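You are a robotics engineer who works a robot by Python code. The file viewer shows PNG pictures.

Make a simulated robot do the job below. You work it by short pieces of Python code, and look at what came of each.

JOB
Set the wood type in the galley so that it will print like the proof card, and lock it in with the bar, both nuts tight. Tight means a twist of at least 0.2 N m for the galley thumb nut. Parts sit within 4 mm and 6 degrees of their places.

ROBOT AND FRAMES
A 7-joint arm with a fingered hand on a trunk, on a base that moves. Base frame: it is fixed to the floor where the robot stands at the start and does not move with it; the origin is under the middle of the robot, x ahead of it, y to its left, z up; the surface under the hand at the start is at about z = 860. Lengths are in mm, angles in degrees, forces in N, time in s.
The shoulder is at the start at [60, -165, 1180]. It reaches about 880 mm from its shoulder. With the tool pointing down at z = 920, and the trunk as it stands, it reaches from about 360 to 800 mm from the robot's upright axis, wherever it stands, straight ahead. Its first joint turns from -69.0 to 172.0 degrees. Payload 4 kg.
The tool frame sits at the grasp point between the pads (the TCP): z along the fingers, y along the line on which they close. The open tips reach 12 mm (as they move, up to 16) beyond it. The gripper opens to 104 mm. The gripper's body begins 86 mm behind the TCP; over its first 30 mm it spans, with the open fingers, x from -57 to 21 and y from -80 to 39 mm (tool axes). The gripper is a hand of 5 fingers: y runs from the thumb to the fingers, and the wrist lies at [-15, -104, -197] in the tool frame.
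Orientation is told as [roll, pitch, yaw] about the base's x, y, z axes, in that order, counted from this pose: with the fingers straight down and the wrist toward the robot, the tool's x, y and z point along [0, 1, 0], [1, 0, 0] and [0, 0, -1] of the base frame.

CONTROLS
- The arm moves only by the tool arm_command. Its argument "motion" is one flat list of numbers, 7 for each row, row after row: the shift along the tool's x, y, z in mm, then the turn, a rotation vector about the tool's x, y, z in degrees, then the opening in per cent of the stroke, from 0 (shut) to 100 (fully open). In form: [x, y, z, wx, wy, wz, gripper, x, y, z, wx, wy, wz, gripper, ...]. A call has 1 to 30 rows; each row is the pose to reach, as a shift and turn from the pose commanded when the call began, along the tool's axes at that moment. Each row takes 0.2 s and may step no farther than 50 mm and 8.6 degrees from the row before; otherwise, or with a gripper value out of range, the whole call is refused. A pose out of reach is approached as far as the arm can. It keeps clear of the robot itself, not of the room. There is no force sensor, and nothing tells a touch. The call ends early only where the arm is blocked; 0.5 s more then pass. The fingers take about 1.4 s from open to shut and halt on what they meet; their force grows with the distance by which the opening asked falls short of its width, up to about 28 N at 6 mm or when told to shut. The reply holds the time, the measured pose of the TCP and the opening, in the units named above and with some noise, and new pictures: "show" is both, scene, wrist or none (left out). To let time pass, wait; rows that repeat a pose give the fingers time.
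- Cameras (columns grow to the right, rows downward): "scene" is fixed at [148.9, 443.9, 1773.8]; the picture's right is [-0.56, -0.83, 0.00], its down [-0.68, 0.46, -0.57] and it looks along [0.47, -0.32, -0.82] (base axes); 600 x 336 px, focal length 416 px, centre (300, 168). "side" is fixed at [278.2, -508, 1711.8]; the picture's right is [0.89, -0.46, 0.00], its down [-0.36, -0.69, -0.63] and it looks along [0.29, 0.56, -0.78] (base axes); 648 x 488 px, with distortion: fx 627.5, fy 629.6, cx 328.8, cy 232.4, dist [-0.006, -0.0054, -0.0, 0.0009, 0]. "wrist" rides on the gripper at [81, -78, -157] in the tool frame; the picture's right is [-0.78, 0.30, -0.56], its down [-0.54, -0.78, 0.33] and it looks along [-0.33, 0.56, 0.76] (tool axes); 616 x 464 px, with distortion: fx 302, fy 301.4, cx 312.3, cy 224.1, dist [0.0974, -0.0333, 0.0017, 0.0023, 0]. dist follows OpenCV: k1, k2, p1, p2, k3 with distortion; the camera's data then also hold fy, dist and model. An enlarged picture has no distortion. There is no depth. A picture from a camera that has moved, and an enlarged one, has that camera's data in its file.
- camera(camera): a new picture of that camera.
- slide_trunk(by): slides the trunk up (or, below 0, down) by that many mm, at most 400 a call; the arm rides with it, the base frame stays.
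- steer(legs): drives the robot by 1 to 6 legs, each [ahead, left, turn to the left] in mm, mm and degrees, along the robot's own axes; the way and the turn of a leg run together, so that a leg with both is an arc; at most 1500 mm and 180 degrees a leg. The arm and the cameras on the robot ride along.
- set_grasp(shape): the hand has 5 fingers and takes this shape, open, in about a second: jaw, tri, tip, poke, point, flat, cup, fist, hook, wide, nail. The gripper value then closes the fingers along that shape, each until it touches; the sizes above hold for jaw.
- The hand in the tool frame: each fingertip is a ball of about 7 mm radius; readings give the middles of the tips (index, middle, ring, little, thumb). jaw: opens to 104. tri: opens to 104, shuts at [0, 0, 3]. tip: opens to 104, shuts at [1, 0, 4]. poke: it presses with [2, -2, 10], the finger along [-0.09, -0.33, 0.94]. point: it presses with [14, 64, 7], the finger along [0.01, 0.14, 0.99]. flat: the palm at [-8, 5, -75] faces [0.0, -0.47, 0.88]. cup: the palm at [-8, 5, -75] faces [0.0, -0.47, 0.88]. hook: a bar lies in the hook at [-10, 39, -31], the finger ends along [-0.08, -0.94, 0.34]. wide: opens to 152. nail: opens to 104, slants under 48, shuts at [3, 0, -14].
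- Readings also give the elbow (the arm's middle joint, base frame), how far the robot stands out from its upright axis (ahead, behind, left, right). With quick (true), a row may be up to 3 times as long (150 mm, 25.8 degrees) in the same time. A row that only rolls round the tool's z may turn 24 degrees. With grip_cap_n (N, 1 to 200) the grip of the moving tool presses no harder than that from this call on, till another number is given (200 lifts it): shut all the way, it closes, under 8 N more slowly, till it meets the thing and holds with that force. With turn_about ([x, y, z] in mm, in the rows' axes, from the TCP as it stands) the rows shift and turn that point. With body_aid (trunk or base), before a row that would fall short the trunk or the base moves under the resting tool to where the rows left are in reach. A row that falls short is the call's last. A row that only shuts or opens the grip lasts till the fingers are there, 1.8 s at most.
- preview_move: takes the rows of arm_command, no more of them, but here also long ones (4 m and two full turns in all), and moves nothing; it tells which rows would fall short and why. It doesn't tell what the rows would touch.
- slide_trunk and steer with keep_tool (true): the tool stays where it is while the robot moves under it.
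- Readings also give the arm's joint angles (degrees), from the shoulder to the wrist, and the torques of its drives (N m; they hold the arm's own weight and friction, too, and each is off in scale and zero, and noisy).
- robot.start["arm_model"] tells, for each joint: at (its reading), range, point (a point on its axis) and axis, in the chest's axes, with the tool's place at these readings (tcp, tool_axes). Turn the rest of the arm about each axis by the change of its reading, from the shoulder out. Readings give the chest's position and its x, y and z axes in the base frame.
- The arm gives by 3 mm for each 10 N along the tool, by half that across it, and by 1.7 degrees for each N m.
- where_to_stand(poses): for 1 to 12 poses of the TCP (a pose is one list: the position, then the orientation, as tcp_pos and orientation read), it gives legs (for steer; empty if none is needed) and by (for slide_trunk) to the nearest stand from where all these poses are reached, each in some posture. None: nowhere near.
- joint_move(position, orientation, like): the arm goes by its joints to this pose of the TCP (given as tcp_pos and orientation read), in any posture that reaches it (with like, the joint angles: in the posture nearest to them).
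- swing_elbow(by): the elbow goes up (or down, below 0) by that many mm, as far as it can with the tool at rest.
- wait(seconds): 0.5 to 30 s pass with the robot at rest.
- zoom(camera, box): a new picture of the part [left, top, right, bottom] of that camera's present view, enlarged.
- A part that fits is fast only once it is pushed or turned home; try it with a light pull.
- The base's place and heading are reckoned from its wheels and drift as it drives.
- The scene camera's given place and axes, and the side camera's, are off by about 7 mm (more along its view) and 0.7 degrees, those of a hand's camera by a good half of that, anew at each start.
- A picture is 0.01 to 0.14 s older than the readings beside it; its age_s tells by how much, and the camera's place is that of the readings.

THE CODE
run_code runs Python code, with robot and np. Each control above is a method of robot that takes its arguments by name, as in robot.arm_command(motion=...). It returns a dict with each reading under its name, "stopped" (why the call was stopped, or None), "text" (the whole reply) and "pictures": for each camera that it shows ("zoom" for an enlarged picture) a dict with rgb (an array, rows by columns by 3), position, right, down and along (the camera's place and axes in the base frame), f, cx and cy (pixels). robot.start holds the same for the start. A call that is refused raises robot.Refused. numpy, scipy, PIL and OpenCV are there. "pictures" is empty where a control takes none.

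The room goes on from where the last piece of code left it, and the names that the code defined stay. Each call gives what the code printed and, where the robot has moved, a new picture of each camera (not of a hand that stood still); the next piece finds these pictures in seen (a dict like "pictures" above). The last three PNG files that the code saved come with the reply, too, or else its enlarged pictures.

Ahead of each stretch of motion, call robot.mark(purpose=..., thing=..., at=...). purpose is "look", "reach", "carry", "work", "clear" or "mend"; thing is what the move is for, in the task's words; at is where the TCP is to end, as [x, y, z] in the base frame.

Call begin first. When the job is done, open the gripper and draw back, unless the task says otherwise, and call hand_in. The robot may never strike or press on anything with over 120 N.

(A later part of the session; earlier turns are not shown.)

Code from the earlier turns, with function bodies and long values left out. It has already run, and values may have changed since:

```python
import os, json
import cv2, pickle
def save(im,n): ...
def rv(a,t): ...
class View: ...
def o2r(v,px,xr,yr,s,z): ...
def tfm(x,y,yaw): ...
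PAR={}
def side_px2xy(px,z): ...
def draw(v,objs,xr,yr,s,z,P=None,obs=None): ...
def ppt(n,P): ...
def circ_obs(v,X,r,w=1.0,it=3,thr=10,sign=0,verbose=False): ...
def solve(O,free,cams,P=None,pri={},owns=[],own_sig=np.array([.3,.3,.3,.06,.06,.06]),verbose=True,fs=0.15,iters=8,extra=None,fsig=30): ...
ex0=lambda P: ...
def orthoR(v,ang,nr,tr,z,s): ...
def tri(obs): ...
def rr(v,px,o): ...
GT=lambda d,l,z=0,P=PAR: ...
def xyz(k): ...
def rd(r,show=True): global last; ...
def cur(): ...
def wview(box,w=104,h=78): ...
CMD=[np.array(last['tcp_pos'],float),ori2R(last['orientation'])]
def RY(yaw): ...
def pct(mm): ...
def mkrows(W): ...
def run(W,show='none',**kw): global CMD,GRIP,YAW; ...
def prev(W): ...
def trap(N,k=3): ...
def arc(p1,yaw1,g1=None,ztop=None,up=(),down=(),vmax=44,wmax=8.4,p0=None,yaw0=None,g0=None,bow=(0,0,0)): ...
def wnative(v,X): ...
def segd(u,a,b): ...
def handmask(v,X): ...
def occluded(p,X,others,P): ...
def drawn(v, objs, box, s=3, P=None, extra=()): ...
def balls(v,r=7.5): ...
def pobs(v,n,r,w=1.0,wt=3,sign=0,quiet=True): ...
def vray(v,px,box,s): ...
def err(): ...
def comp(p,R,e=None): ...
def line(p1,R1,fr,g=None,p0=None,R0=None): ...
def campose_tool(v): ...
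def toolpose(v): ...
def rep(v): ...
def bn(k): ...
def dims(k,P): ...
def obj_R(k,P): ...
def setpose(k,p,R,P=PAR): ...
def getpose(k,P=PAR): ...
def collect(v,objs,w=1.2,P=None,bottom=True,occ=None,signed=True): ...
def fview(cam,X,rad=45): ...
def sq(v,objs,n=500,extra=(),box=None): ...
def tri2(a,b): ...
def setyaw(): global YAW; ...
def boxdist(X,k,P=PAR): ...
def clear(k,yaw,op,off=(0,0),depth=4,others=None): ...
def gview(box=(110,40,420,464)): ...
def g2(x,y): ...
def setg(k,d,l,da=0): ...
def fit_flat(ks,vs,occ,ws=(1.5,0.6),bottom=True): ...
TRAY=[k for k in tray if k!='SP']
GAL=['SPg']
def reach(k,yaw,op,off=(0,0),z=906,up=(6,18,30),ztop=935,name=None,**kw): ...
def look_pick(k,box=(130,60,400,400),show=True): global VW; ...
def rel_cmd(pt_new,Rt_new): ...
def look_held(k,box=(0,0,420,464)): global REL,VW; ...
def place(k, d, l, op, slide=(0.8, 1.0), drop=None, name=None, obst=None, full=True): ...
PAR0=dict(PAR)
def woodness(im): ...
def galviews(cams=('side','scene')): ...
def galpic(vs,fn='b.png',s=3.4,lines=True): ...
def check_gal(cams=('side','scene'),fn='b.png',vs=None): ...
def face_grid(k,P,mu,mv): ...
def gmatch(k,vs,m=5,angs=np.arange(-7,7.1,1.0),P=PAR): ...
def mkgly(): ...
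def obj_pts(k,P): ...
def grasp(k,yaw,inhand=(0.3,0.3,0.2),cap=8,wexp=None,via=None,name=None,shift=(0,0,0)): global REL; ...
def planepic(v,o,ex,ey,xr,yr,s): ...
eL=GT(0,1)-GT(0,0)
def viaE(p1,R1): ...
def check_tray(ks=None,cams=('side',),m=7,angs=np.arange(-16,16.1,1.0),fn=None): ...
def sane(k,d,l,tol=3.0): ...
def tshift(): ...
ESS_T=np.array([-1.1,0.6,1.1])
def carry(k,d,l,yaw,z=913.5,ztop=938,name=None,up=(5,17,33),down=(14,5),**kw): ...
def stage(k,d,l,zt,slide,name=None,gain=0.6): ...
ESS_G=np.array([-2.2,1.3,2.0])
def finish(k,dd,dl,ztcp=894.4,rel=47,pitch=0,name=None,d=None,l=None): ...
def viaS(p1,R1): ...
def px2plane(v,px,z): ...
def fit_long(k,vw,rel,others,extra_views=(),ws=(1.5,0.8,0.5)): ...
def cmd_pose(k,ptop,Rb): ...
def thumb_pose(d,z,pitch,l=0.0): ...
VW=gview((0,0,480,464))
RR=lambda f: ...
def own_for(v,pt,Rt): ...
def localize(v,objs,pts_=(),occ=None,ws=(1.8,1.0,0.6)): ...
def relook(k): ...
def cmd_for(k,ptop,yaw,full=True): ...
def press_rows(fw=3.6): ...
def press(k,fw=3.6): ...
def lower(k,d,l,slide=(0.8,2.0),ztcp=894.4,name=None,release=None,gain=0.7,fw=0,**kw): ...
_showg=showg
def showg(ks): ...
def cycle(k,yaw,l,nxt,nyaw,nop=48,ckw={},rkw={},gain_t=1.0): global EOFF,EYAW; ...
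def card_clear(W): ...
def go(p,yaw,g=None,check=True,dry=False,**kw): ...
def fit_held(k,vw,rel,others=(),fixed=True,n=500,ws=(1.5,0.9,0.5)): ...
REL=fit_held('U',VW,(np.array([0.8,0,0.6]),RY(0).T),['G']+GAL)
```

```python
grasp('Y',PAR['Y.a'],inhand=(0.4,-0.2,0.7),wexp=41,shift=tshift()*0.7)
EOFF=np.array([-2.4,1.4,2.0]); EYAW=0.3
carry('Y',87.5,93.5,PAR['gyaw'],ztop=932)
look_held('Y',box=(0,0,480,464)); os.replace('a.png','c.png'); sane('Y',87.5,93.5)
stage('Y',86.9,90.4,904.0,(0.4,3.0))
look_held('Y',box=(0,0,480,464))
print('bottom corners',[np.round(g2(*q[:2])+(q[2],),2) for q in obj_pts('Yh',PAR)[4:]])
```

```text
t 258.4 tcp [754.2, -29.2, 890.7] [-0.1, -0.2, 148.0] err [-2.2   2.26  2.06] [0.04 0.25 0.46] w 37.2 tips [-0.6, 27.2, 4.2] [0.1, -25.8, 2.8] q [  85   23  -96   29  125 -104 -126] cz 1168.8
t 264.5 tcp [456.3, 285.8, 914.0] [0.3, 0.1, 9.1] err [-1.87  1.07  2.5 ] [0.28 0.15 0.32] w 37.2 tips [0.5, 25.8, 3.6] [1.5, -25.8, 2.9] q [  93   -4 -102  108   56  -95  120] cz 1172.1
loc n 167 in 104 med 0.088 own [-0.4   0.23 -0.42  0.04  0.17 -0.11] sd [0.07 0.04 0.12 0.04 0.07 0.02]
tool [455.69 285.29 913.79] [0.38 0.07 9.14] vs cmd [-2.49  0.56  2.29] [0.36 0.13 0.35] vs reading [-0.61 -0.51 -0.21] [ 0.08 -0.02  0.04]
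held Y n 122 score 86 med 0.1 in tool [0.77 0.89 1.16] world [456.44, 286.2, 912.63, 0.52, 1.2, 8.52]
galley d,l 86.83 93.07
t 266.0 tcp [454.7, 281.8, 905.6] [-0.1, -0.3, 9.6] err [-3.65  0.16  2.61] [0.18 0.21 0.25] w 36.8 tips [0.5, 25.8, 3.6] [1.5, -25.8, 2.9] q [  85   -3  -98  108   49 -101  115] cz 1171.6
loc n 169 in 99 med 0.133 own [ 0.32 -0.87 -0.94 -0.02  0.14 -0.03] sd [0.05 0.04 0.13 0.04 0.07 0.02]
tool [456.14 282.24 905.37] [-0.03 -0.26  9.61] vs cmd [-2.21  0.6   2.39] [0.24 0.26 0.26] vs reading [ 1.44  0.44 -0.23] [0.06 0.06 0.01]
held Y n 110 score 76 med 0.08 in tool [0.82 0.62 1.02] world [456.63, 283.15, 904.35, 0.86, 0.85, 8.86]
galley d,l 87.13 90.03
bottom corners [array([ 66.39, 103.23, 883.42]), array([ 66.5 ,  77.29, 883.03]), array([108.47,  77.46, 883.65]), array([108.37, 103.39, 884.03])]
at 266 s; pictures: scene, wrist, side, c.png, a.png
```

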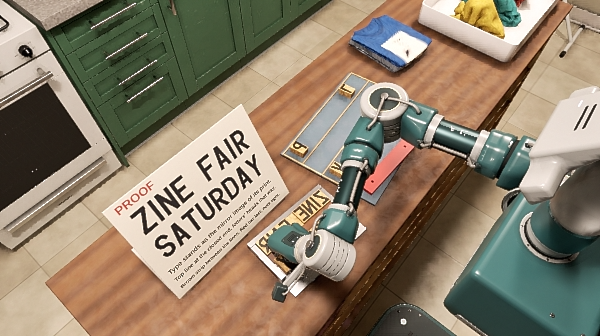

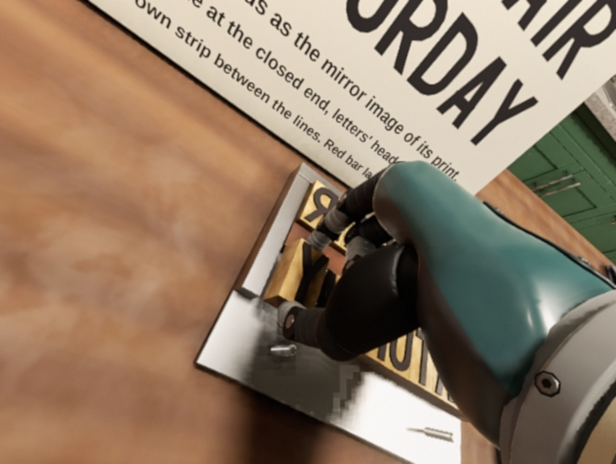

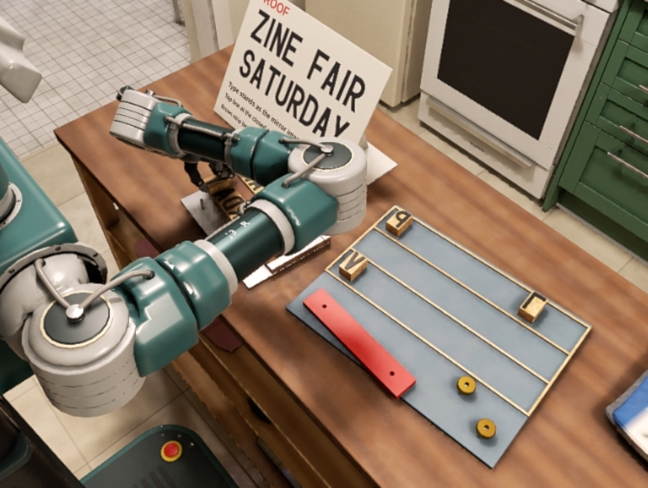

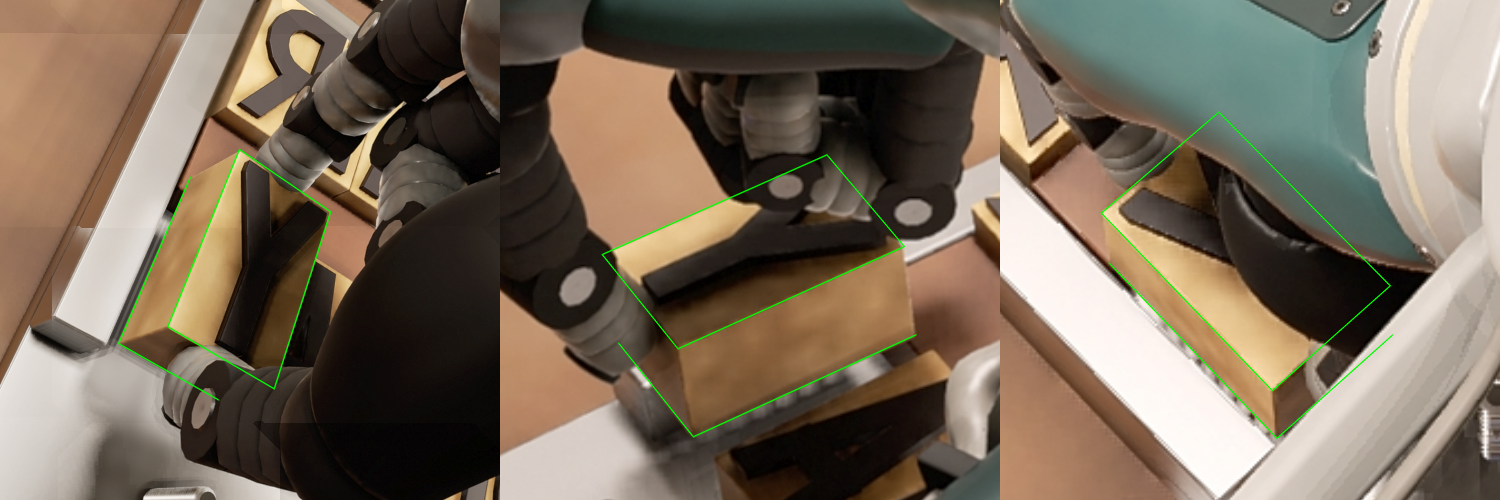

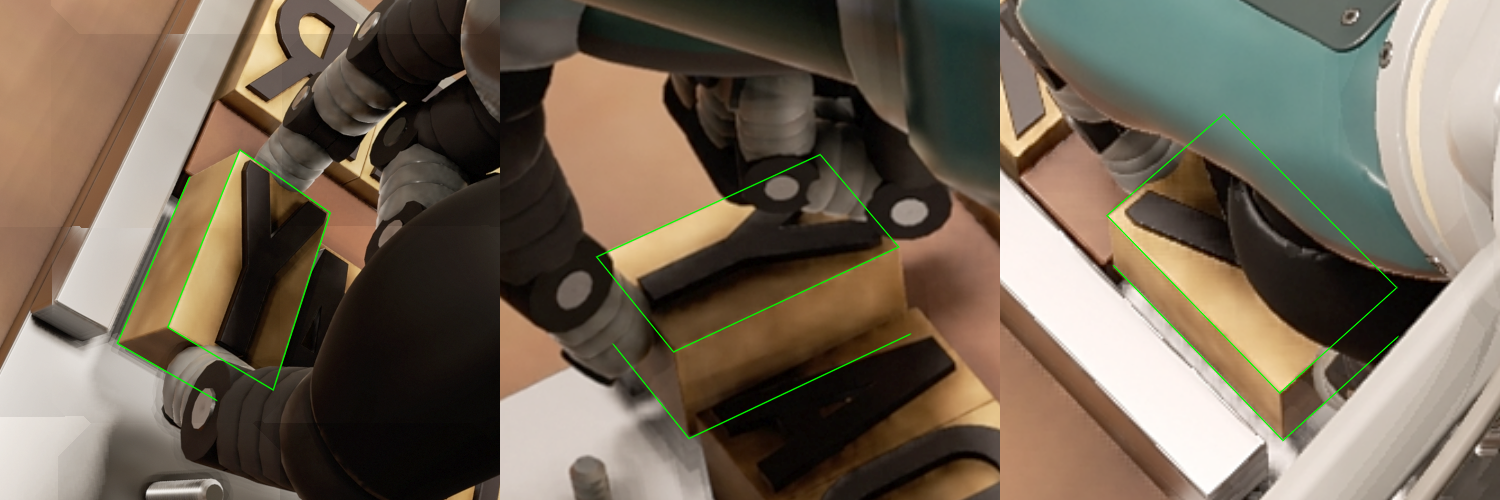

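```python
def finish(k,dd,dl,ztcp=894.4,rel=47,pitch=0,name=None,d=None,l=None,fw=0):
    pt,_=toolpose(VW); p1=CMD[0]+GT(dd,dl)-GT(0,0)+[0,0,ztcp-0.3-pt[2]]; R1=rv(eL,np.radians(pitch))@CMD[1]
    W=line(p1,R1,[(.7,.25),(1,.65),(1,.92),(1,1)])+[(p1,R1,pct(rel))]
    if fw: W+=[(p1+GT(-fw,0,-0.3)-GT(0,0),R1,pct(rel))]*2
    robot.mark(purpose='carry',thing=name or 'type letter '+k[0],at=[float(a) for a in p1+ESS_G])
    run(W); setyaw(); setg(k,d,l); GAL.append(k+'g')
finish('Y',-0.8,0.5,d=85.8,l=90.6,fw=4.8)
EOFF=ESS_T.copy(); EYAW=0.25
reach('BAR',PAR['BAR.a'],47,z=898,name='red locking bar',bow=(45,10,0))
look_pick('BAR',box=(0,30,480,464)); check_gal()
```

```text
t 268.3 tcp [461.3, 283.9, 894.1] [-0.1, -0.3, 9.6] err [-2.5   0.88  2.69] [0.18 0.21 0.25] w 48.4 tips [1.7, 32.1, 4.2] [1.1, -31.0, 3.1] q [  80   -2  -97  107   45 -102  112] cz 1173.8
17 [244. 234. 113.] would fall short: row 14, 15, 16, 17 (row 14: joint 4 at its end (1 is at the shoulder); short by 18.0 mm and 0.0 degrees; the last pose is in reach with the trunk moved by 50.0 mm; with body_aid the robot looks for a place from which the rows are in reach)
fingertips at the last pose, as now bent (base frame): [[565.0, -90.0, 895.0], [534.0, -107.0, 957.0], [536.0, -124.0, 965.0], [537.0, -136.0, 969.0], [504.0, -105.0, 896.0]]
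Traceback (most recent call last):
  File "code81", line 10, in <module>
    reach('BAR',PAR['BAR.a'],47,z=898,name='red locking bar',bow=(45,10,0))
    ~~~~~^^^^^^^^^^^^^^^^^^^^^^^^^^^^^^^^^^^^^^^^^^^^^^^^^^^^^^^^^^^^^^^^^^
  File "code30", line 6, in reach
    go(c,yaw,pct(op),up=up,ztop=ztop,down=(16,6),**kw)
    ~~^^^^^^^^^^^^^^^^^^^^^^^^^^^^^^^^^^^^^^^^^^^^^^^^
  File "code72", line 16, in go
    if not tx.startswith('every row') or cc.min()<18: print(len(W),cc,tx); raise RuntimeError('preview')
                                                                           ^^^^^^^^^^^^^^^^^^^^^^^^^^^^^
RuntimeError: preview
at 268 s; pictures: scene, wrist, side
```

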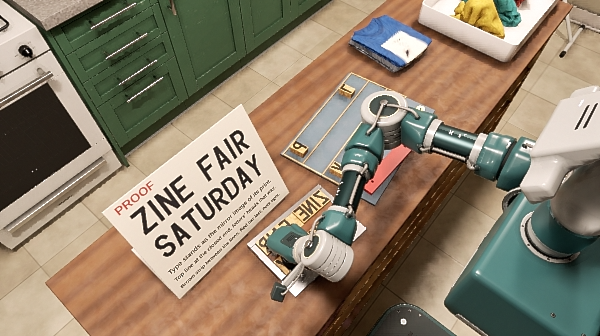

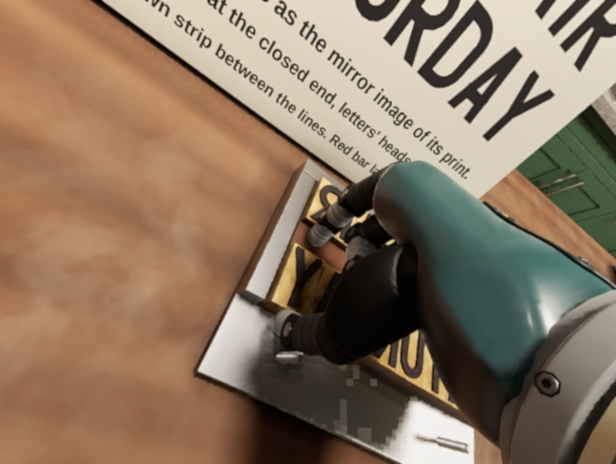

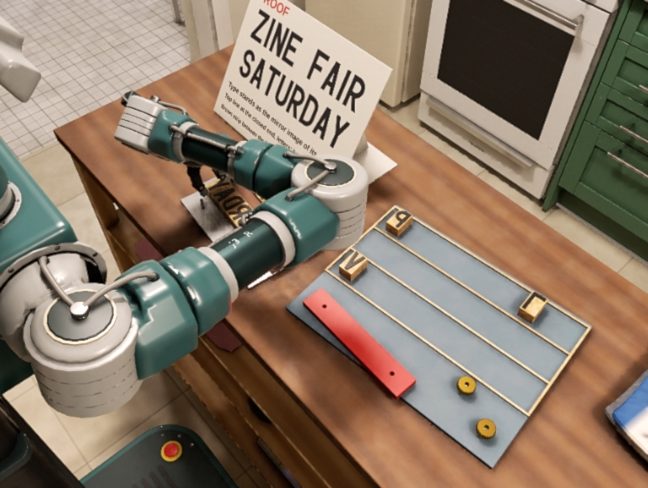

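```python
robot.mark(purpose='clear',thing='type letter Y',at=[float(a) for a in CMD[0]+ESS_G+[0,0,110]])
cz0=last['chest position'][2]
r=rd(robot.slide_trunk(by=110)); print(r['chest position'],cz0)
CMD[0]=CMD[0]+[0,0,110]; print(cur()[0]-CMD[0])
EOFF=ESS_T.copy(); EYAW=0.25
tgt=[PAR['BAR.x'],PAR['BAR.y'],898]
go(tgt,PAR['BAR.a'],pct(47),down=(16,6),bow=(55,15,-10),dry=True)
```

```text
t 270.4 stop None tcp [458.8, 283.7, 1001.5] [-0.1, -0.3, 9.6] w 47.0 q [80.7, -2.1, -96.9, 107.0, 45.0, -102.3, 112.4]
[108.5, 6.0, 1280.8] 1173.8
[-5.    0.68  0.09]
15 [242. 233. 114.] every row is in reach
at 270 s; pictures: scene, wrist, side
```

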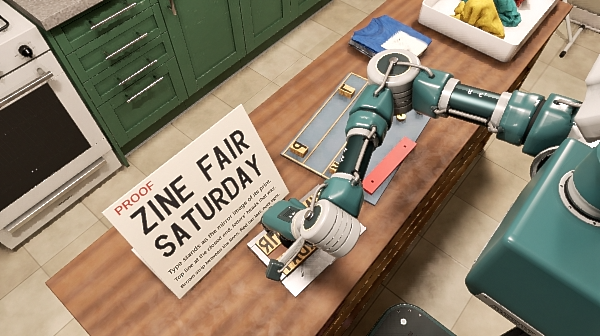

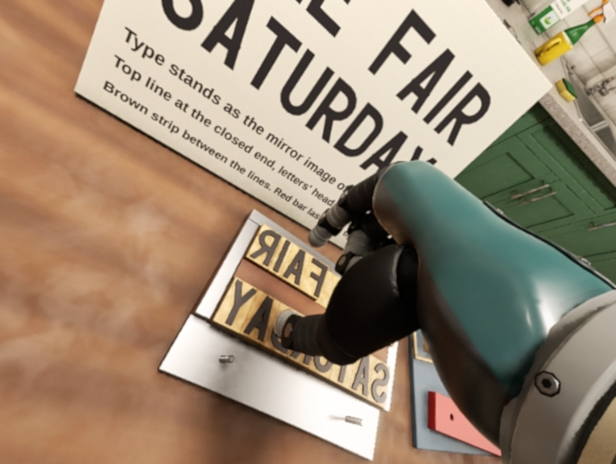

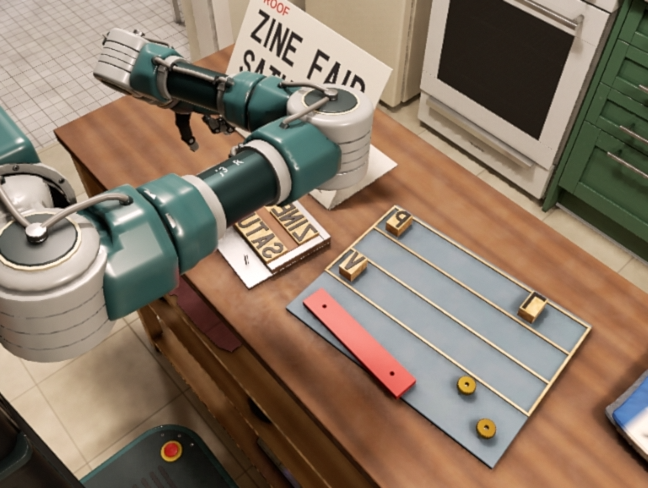

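```python
tgt=[PAR['BAR.x'],PAR['BAR.y'],901]
robot.mark(purpose='reach',thing='red locking bar',at=[PAR['BAR.x'],PAR['BAR.y'],881.])
EOFF=np.array([-2.5,0.3,-0.5])
go(tgt,PAR['BAR.a'],pct(47),down=(16,6),bow=(55,15,-5))
ESS_T=np.array([-2.5,0.3,-0.5])
look_pick('BAR',box=(0,30,480,464)); showg=_showg; check_gal()
```

```text
t 273.8 tcp [535.5, -98.4, 903.2] [0.0, 0.3, 13.9] err [-1.87  0.74  1.7 ] [-0.07  0.29  0.39] w 47.0 tips [0.8, 30.6, 3.6] [-0.1, -31.1, 2.4] q [  74   73 -116  135   15  -60   90] cz 1282.3
loc n 67 in 62 med 0.057 own [ 0.48 -1.23 -0.19 -0.08  0.09 -0.02] sd [0.07 0.1  0.13 0.07 0.15 0.05]
tool [535.4  -98.8  903.61] [ 0.16  0.27 13.88] vs cmd [-1.97  0.34  2.11] [0.09 0.3  0.37] vs reading [-0.1  -0.4   0.41] [ 0.16  0.01 -0.02]
BAR in tool [ 0.02 -0.41 24.22] dyaw 0.11848253047597979
SPg depth 0.62..42.59 lat -12.76..11.13 yaw 0.12 (31, np.float64(0.09))
Zg depth 0.57..42.55 lat -104.73..-78.79 yaw 0.36 (array([0.01, 0.01]), array([ 0.01, -0.  ,  0.01]))
I1g depth 0.69..42.67 lat -78.75..-64.86 yaw 0.23 (array([0.03, 0.01]), array([ 0.  ,  0.02, -0.05]))
Ng depth 0.72..42.70 lat -64.95..-39.01 yaw 0.11 (array([0.01, 0.04]), array([ 0.02,  0.02, -0.06]))
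Eg depth 0.70..42.67 lat -38.84..-12.90 yaw 0.12 (array([0.02, 0.02]), array([ 0.  , -0.  ,  0.02]))
Fg depth 0.62..42.60 lat 11.32..37.26 yaw 0.11 (array([0.01, 0.01]), array([ 0., -0., -0.]))
A1g depth 0.65..42.63 lat 37.29..63.22 yaw 0.13 (array([0.01, 0.02]), array([-0.  , -0.01,  0.04]))
I2g depth 0.65..42.63 lat 63.45..77.34 yaw 0.17 (array([0.01, 0.01]), array([0.  , 0.  , 0.02]))
R2g depth 0.60..42.58 lat 77.56..103.49 yaw 0.17 (array([0.02, 0.02]), array([ 0.  , -0.  , -0.02]))
STg depth 43.25..64.60 lat -103.01..104.92 yaw 0.05 (44, np.float64(0.1))
Sg depth 64.84..106.81 lat -104.83..-78.89 yaw -0.17 (array([0.45, 0.02]), array([-0.03, -0.1 , -0.34]))
A2g depth 64.69..106.67 lat -78.79..-52.85 yaw 0.32 (array([0.15, 0.01]), array([-0.07, -0.06, -0.01]))
Tg depth 64.73..106.70 lat -52.78..-26.85 yaw -0.03 (array([0.02, 0.01]), array([ 0.01, -0.01,  0.05]))
Ug depth 64.86..106.84 lat -26.74..-0.80 yaw -0.04 (array([0.02, 0.02]), array([-0.01, -0.04,  0.09]))
R1g depth 64.83..106.81 lat -0.69..25.24 yaw 0.23 (array([0.02, 0.02]), array([-0.03, -0.06,  0.19]))
Dg depth 65.05..107.02 lat 25.30..51.24 yaw 0.36 (array([0.02, 0.01]), array([-0.15, -0.18,  0.87]))
A3g depth 64.86..106.84 lat 51.36..77.29 yaw -0.01 (array([0.02, 0.01]), array([-0.13, -0.57, -0.21]))
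Yg depth 65.03..107.01 lat 77.54..103.48 yaw -0.12 (array([0.01, 0.01]), array([-0.22, -0.09, -0.12]))
at 274 s; pictures: scene, wrist, side, a.png, b.png
```

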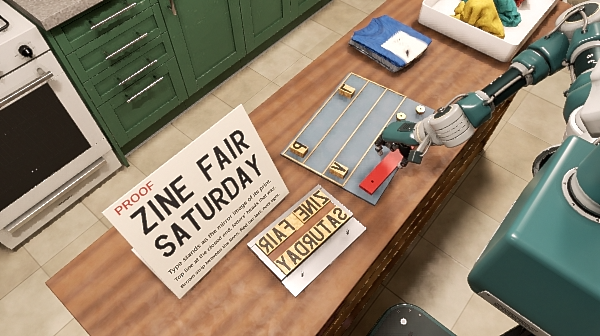

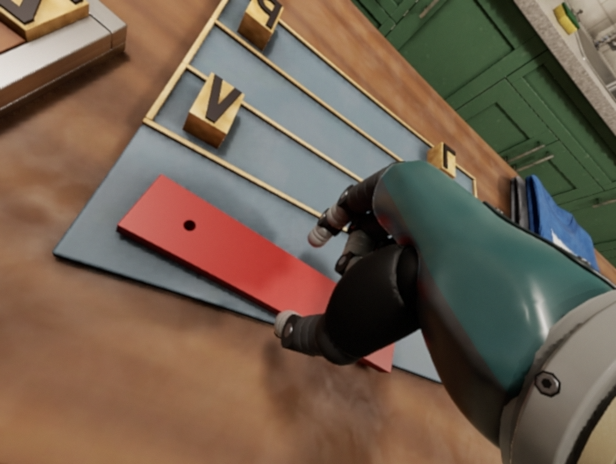

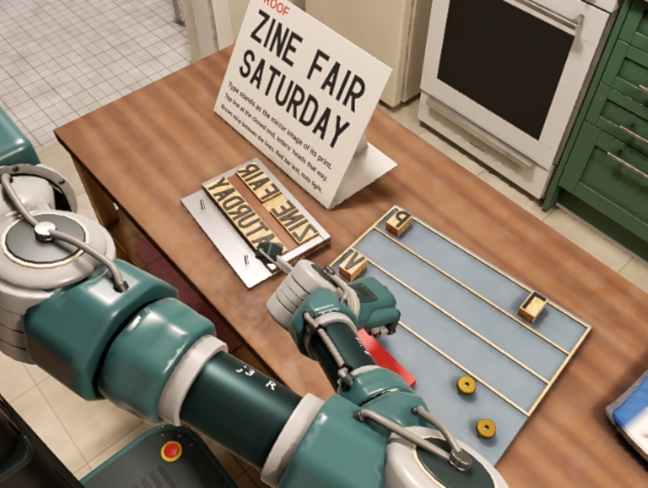

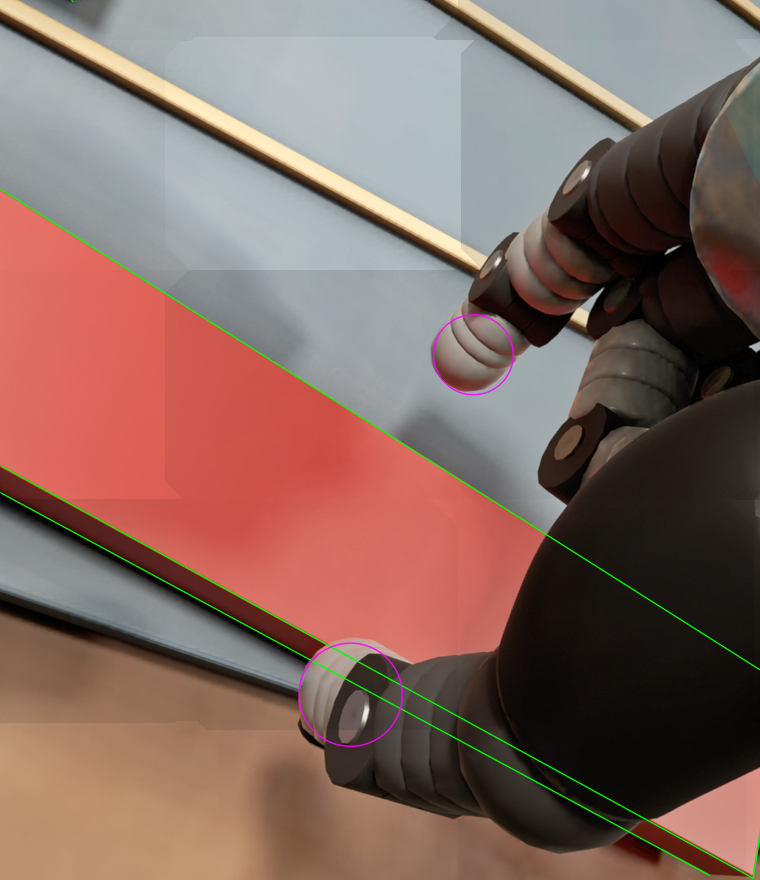

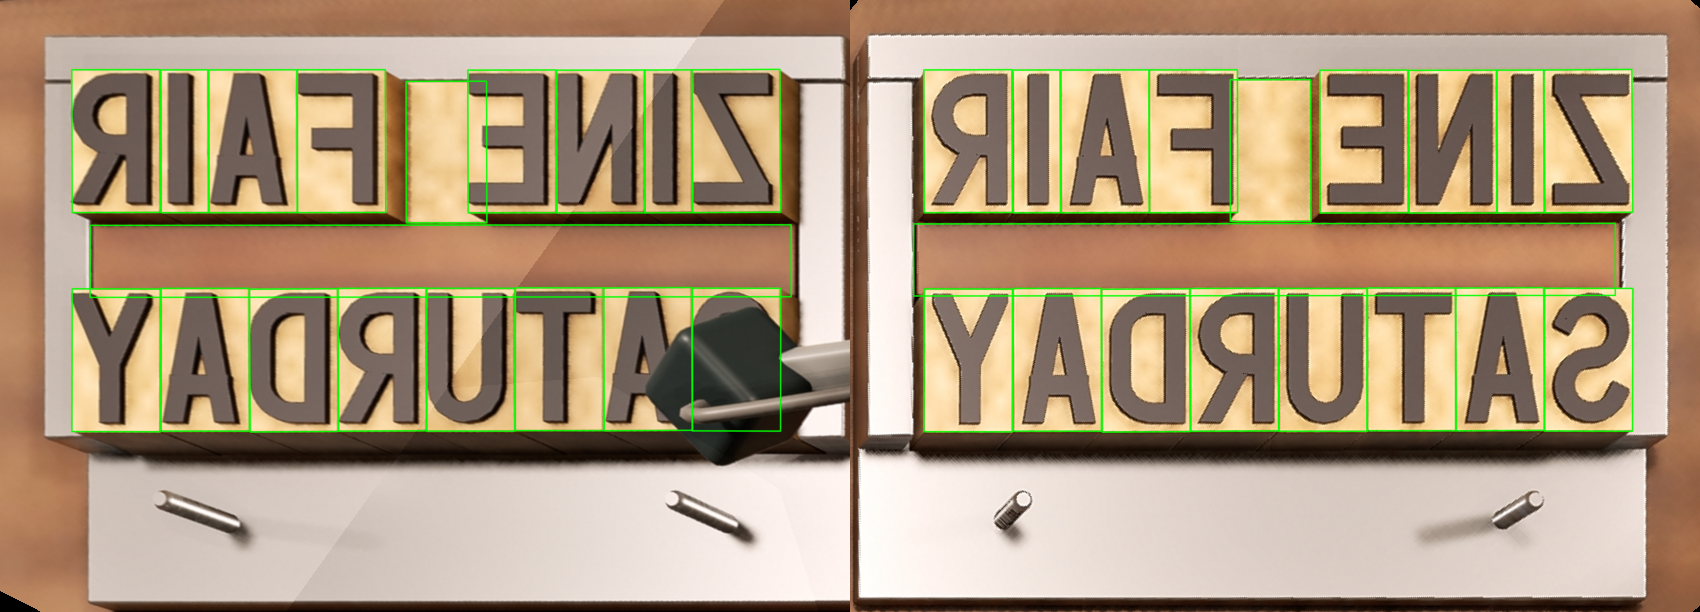

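```python
ESS_T=np.array([-1.4,0.6,1.5])
grasp('BAR',PAR['BAR.a'],inhand=(0.5,0.0,1.5),cap=20,wexp=39,shift=tshift(),name='red locking bar')
EOFF=np.array([-2.2,1.2,2.2]); EYAW=0.3
X=GT(PAR['sD'],0,914)-RY(PAR['gyaw'])@(REL[0]*[1,1,0])
go(X,PAR['gyaw'],up=(3,9,20,34),ztop=928,down=(8,3),vmax=32,bow=(30,8,0),dry=True)
VW=gview((60,60,480,464)); localize(VW,['V','P','L'],occ=TRAY); rep(VW)
REL=fit_long('BAR',VW,REL,[])
save(sq(VW,['BARh'],900,box=[100,120,420,440]),'a.png')
```

```text
t 277.0 tcp [534.4, -99.4, 879.1] [-0.4, -0.1, 13.6] err [-2.21  0.42 -0.04] [-0.28  0.11  0.2 ] w 33.1 tips [1.3, 24.0, 4.2] [-0.5, -24.1, 2.6] q [  70   71 -116  132   10  -60   94] cz 1282.3
19 [277. 276. 158.] every row is in reach
loc n 52 in 40 med 0.086 own [ 0.25 -1.78 -2.28  0.15  0.04 -0.04] sd [0.3  0.21 0.47 0.13 0.11 0.07]
tool [534.13 -99.54 879.96] [-0.12 -0.16 13.75] vs cmd [-2.48  0.28  0.82] [0.01 0.12 0.35] vs reading [-0.27 -0.14  0.86] [0.29 0.01 0.15]
held BAR n 73 med 0.03 in tool [1.95 0.45 0.74] world [534.11, -97.54, 879.22, 0.08, -0.39, 14.61] sd [0.05 0.08 0.14 0.11 0.2  0.05]
bottom corners [array([  61.22, -192.03,  867.79]), array([  41.04, -400.39,  867.49]), array([  80.05, -404.17,  867.23]), array([ 100.24, -195.81,  867.53])]
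at 277 s; pictures: scene, wrist, side, a.png
```

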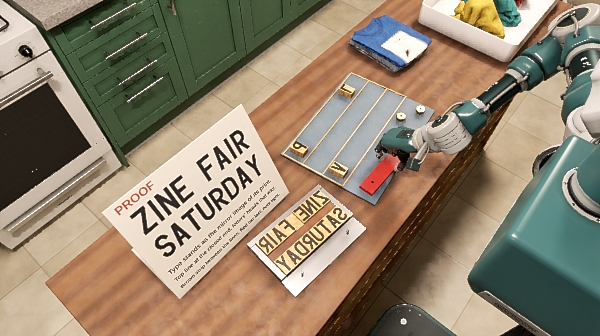

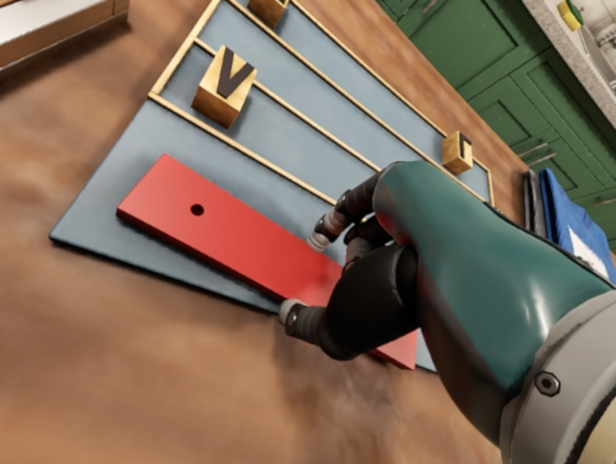

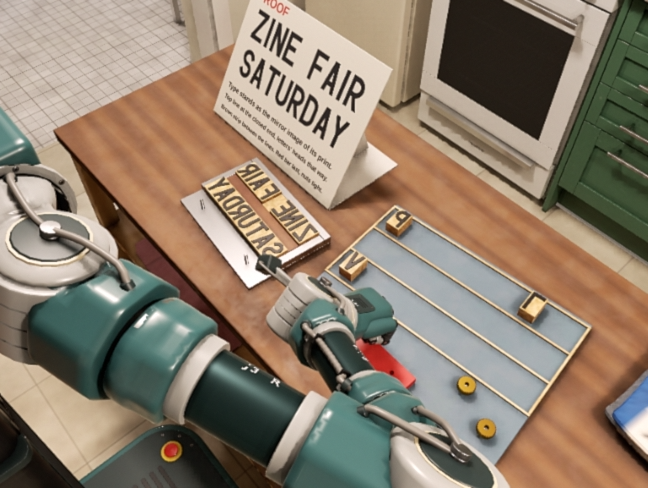

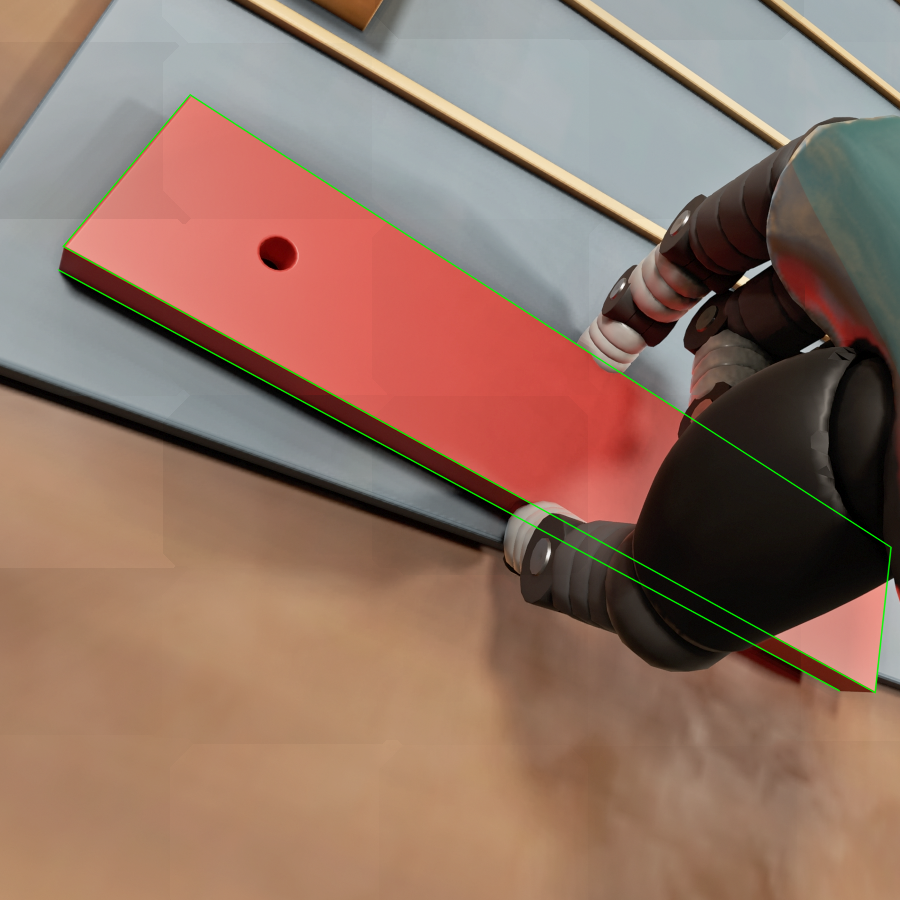

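```python
import inspect
from PIL import Image
ims=[]
for c in ('side','scene','wrist'):
    r=robot.camera(camera=c); im=r['pictures'][c]['rgb']; Image.fromarray(im).resize((im.shape[1]*3//2,im.shape[0]*3//2),Image.LANCZOS).save(f'{c}.png')
print(r['text'])
```

```text
taken
at 277 s; pictures: side.png, scene.png, wrist.png
```

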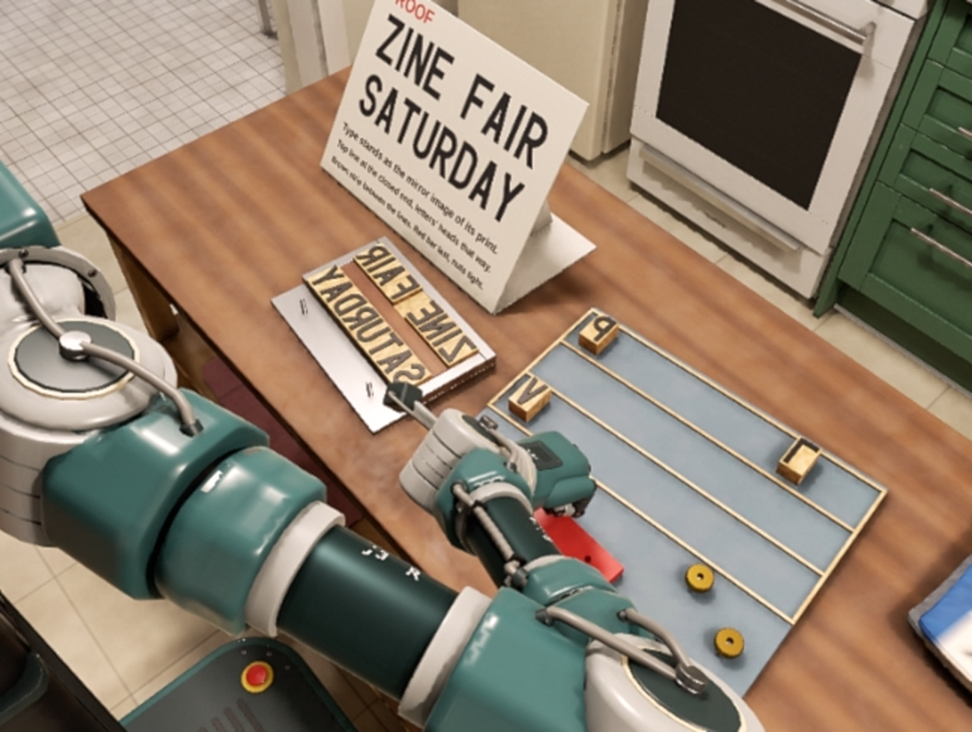

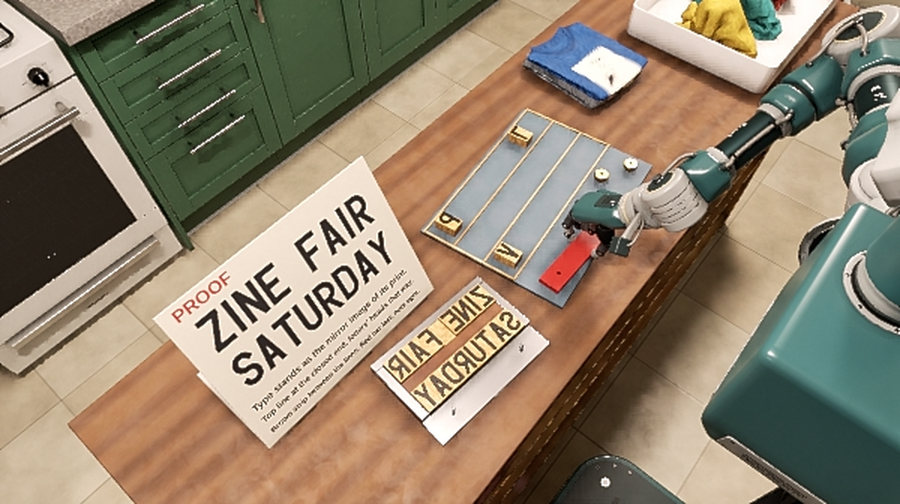

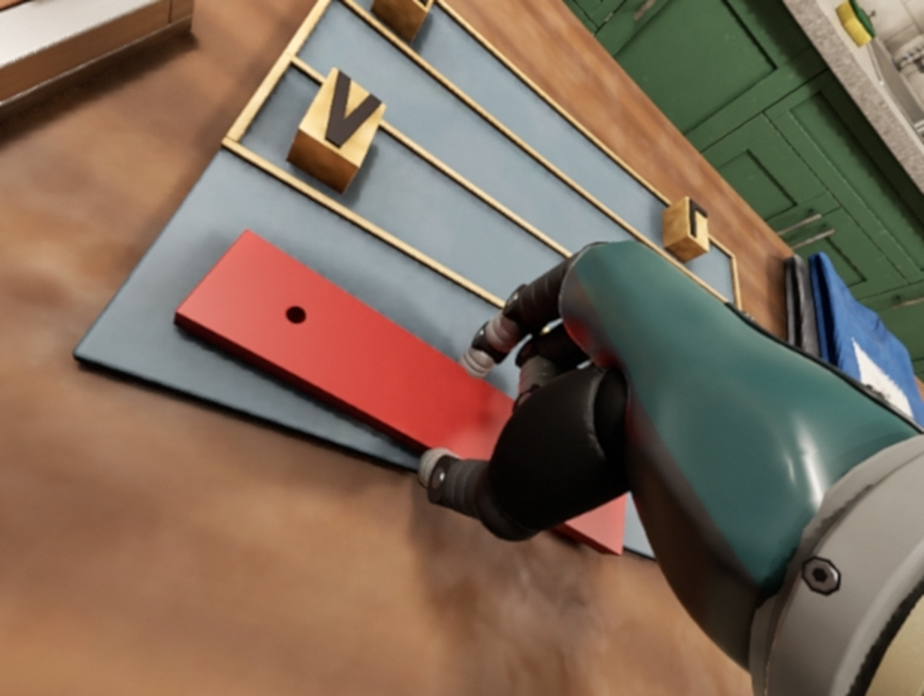

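```python
yaw=PAR['gyaw']-0.86
X=GT(PAR['sD'],0,914)-RY(yaw)@(REL[0]*[1,1,0])
robot.mark(purpose='carry',thing='red locking bar',at=[float(X[0]),float(X[1]),902.])
r=go(X,yaw,up=(3,9,20,34),ztop=928,down=(8,3),vmax=32,bow=(30,8,0))
```

```text
t 281.3 tcp [429.1, 185.2, 912.7] [0.2, 0.3, 8.1] err [-3.72  0.54  0.9 ] [0.16 0.32 0.18] w 33.1 tips [1.3, 24.0, 4.2] [1.2, -24.3, 3.1] q [  67   10 -105  121   29 -105  118] cz 1278.6
at 281 s; pictures: scene, wrist, side
```

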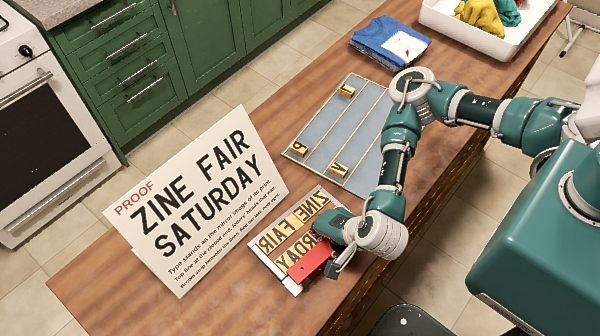

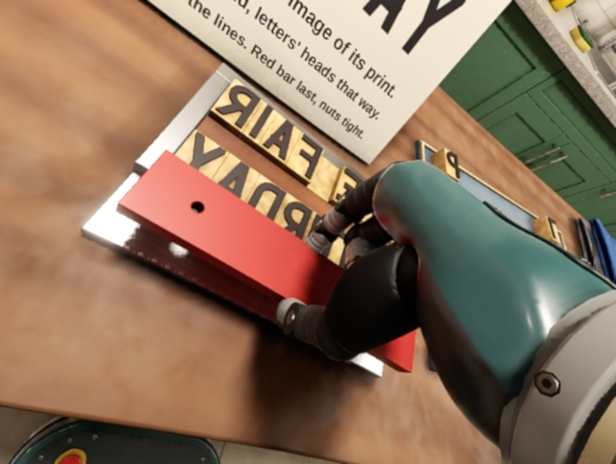

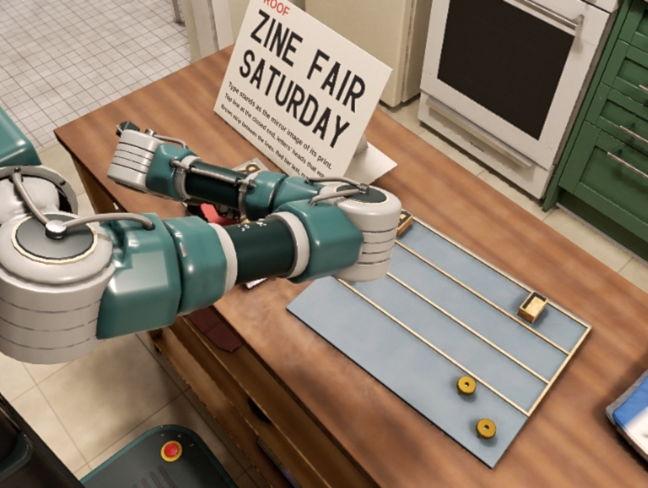

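```python
VW=gview((70,40,430,400))
p,R=toolpose(VW); setpose('BARh',p+R@REL[0],R@REL[1])
O=localize(VW,GAL+['G'],[],occ=GAL+['G','BARh']); rep(VW)
VS=fview('scene',GT(PAR['sD'],20,905),130)
save(cv2.resize(drawn(VW,GAL+['G','BARh'],(70,40,430,400),3,extra=[(ppt('s1',PAR),3),(ppt('s2',PAR),3)]),(1000,1000)),'a.png')
save(sq(VS,['BARh','G'],900),'b.png')
```

```text
loc n 274 in 195 med 0.105 own [ 1.41  0.08  1.13  0.06  0.25 -0.2 ] sd [0.06 0.05 0.11 0.04 0.05 0.02]
tool [429.41 185.44 913.9 ] [0.32 0.56 8.12] vs cmd [-3.41  0.79  2.1 ] [0.24 0.6  0.19] vs reading [0.31 0.24 1.2 ] [0.09 0.28 0.02]
at 281 s; pictures: a.png, b.png
```

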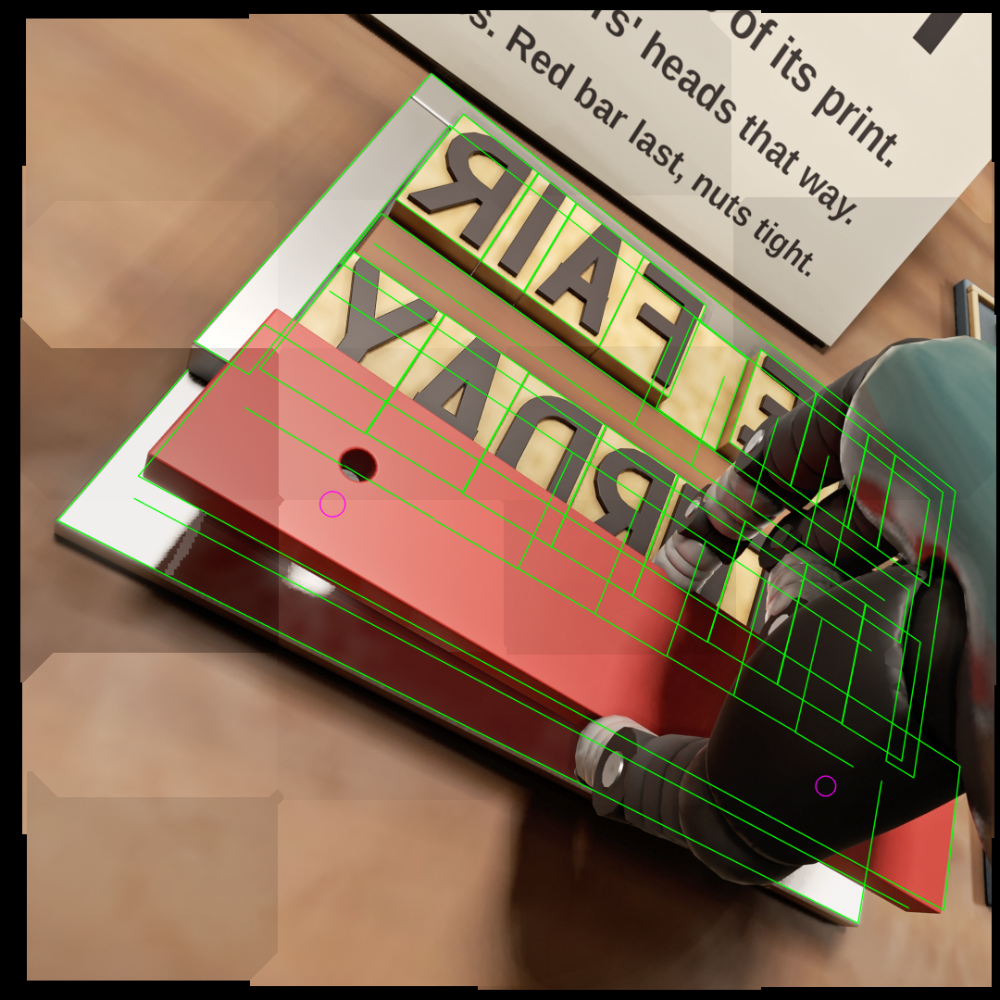

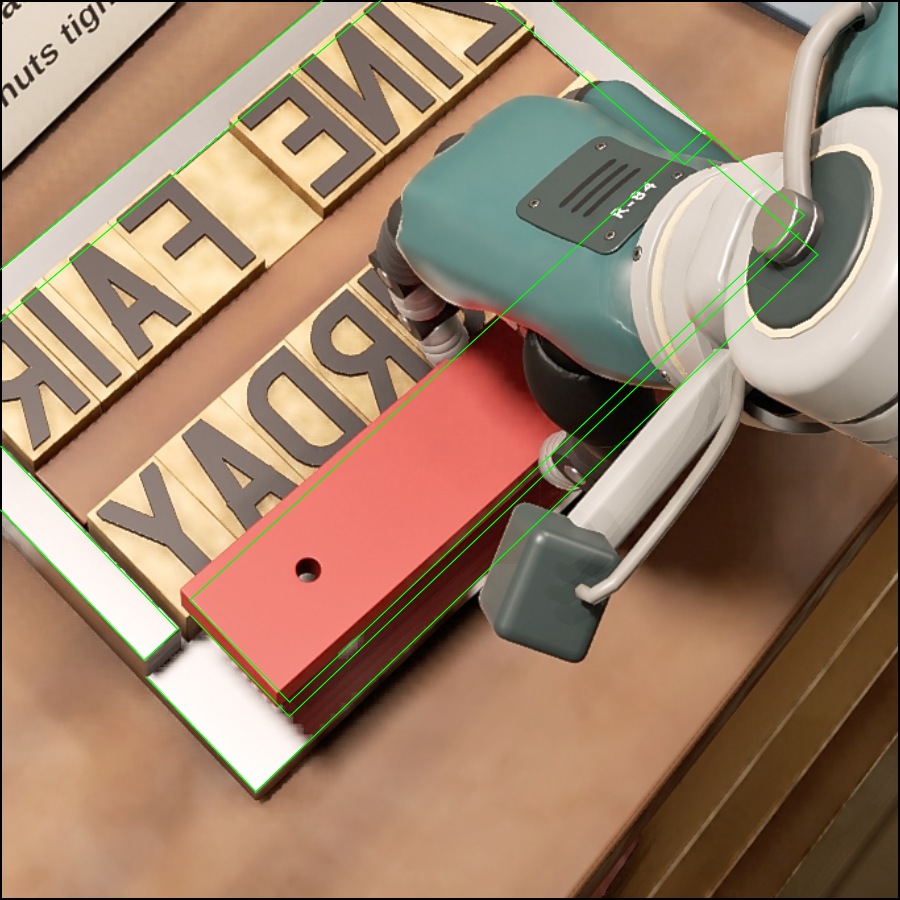

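```python
def keep_scene(X):
    l=np.array([g2(x[0],x[1])[1] for x in X]); return l>28
VS.keep=keep_scene
REL2=fit_long('BAR',VW,REL,[],[VS],ws=(4,2.5,1.5,0.8,0.5))
ph,Rh=getpose('BARh'); print(ph,Rh)
for s in (1,-1):
    H=ph+Rh@np.array([0,75*s,0]); print('hole top',np.round(g2(*H[:2]),2),H[2].round(2))
save(cv2.resize(drawn(VW,['BARh'],(70,40,430,400),3,extra=[(ph+Rh@np.array([0,75,0]),3.55)]),(1000,1000)),'a.png')
save(sq(VS,['BARh'],900,extra=[(ph+Rh@np.array([0,75,0]),3.55)]),'b.png')
```

```text
held BAR n 132 med 0.07 in tool [2.71 0.28 1.03] world [429.29, 188.17, 912.88, 0.84, 0.26, 7.79] sd [0.04 0.03 0.08 0.04 0.16 0.02]
bottom corners [array([107.2 , 104.91, 902.62]), array([ 111.94, -104.35,  899.56]), array([ 151.13, -103.46,  899.73]), array([146.38, 105.8 , 902.79])]
[429.29 188.17 912.88] [[ 0.99 -0.14  0.01]
 [ 0.14  0.99 -0.01]
 [-0.    0.01  1.  ]]
hole top [127.41  75.52] 913.98
hole top [130.82 -74.42] 911.79
at 281 s; pictures: a.png, b.png
```

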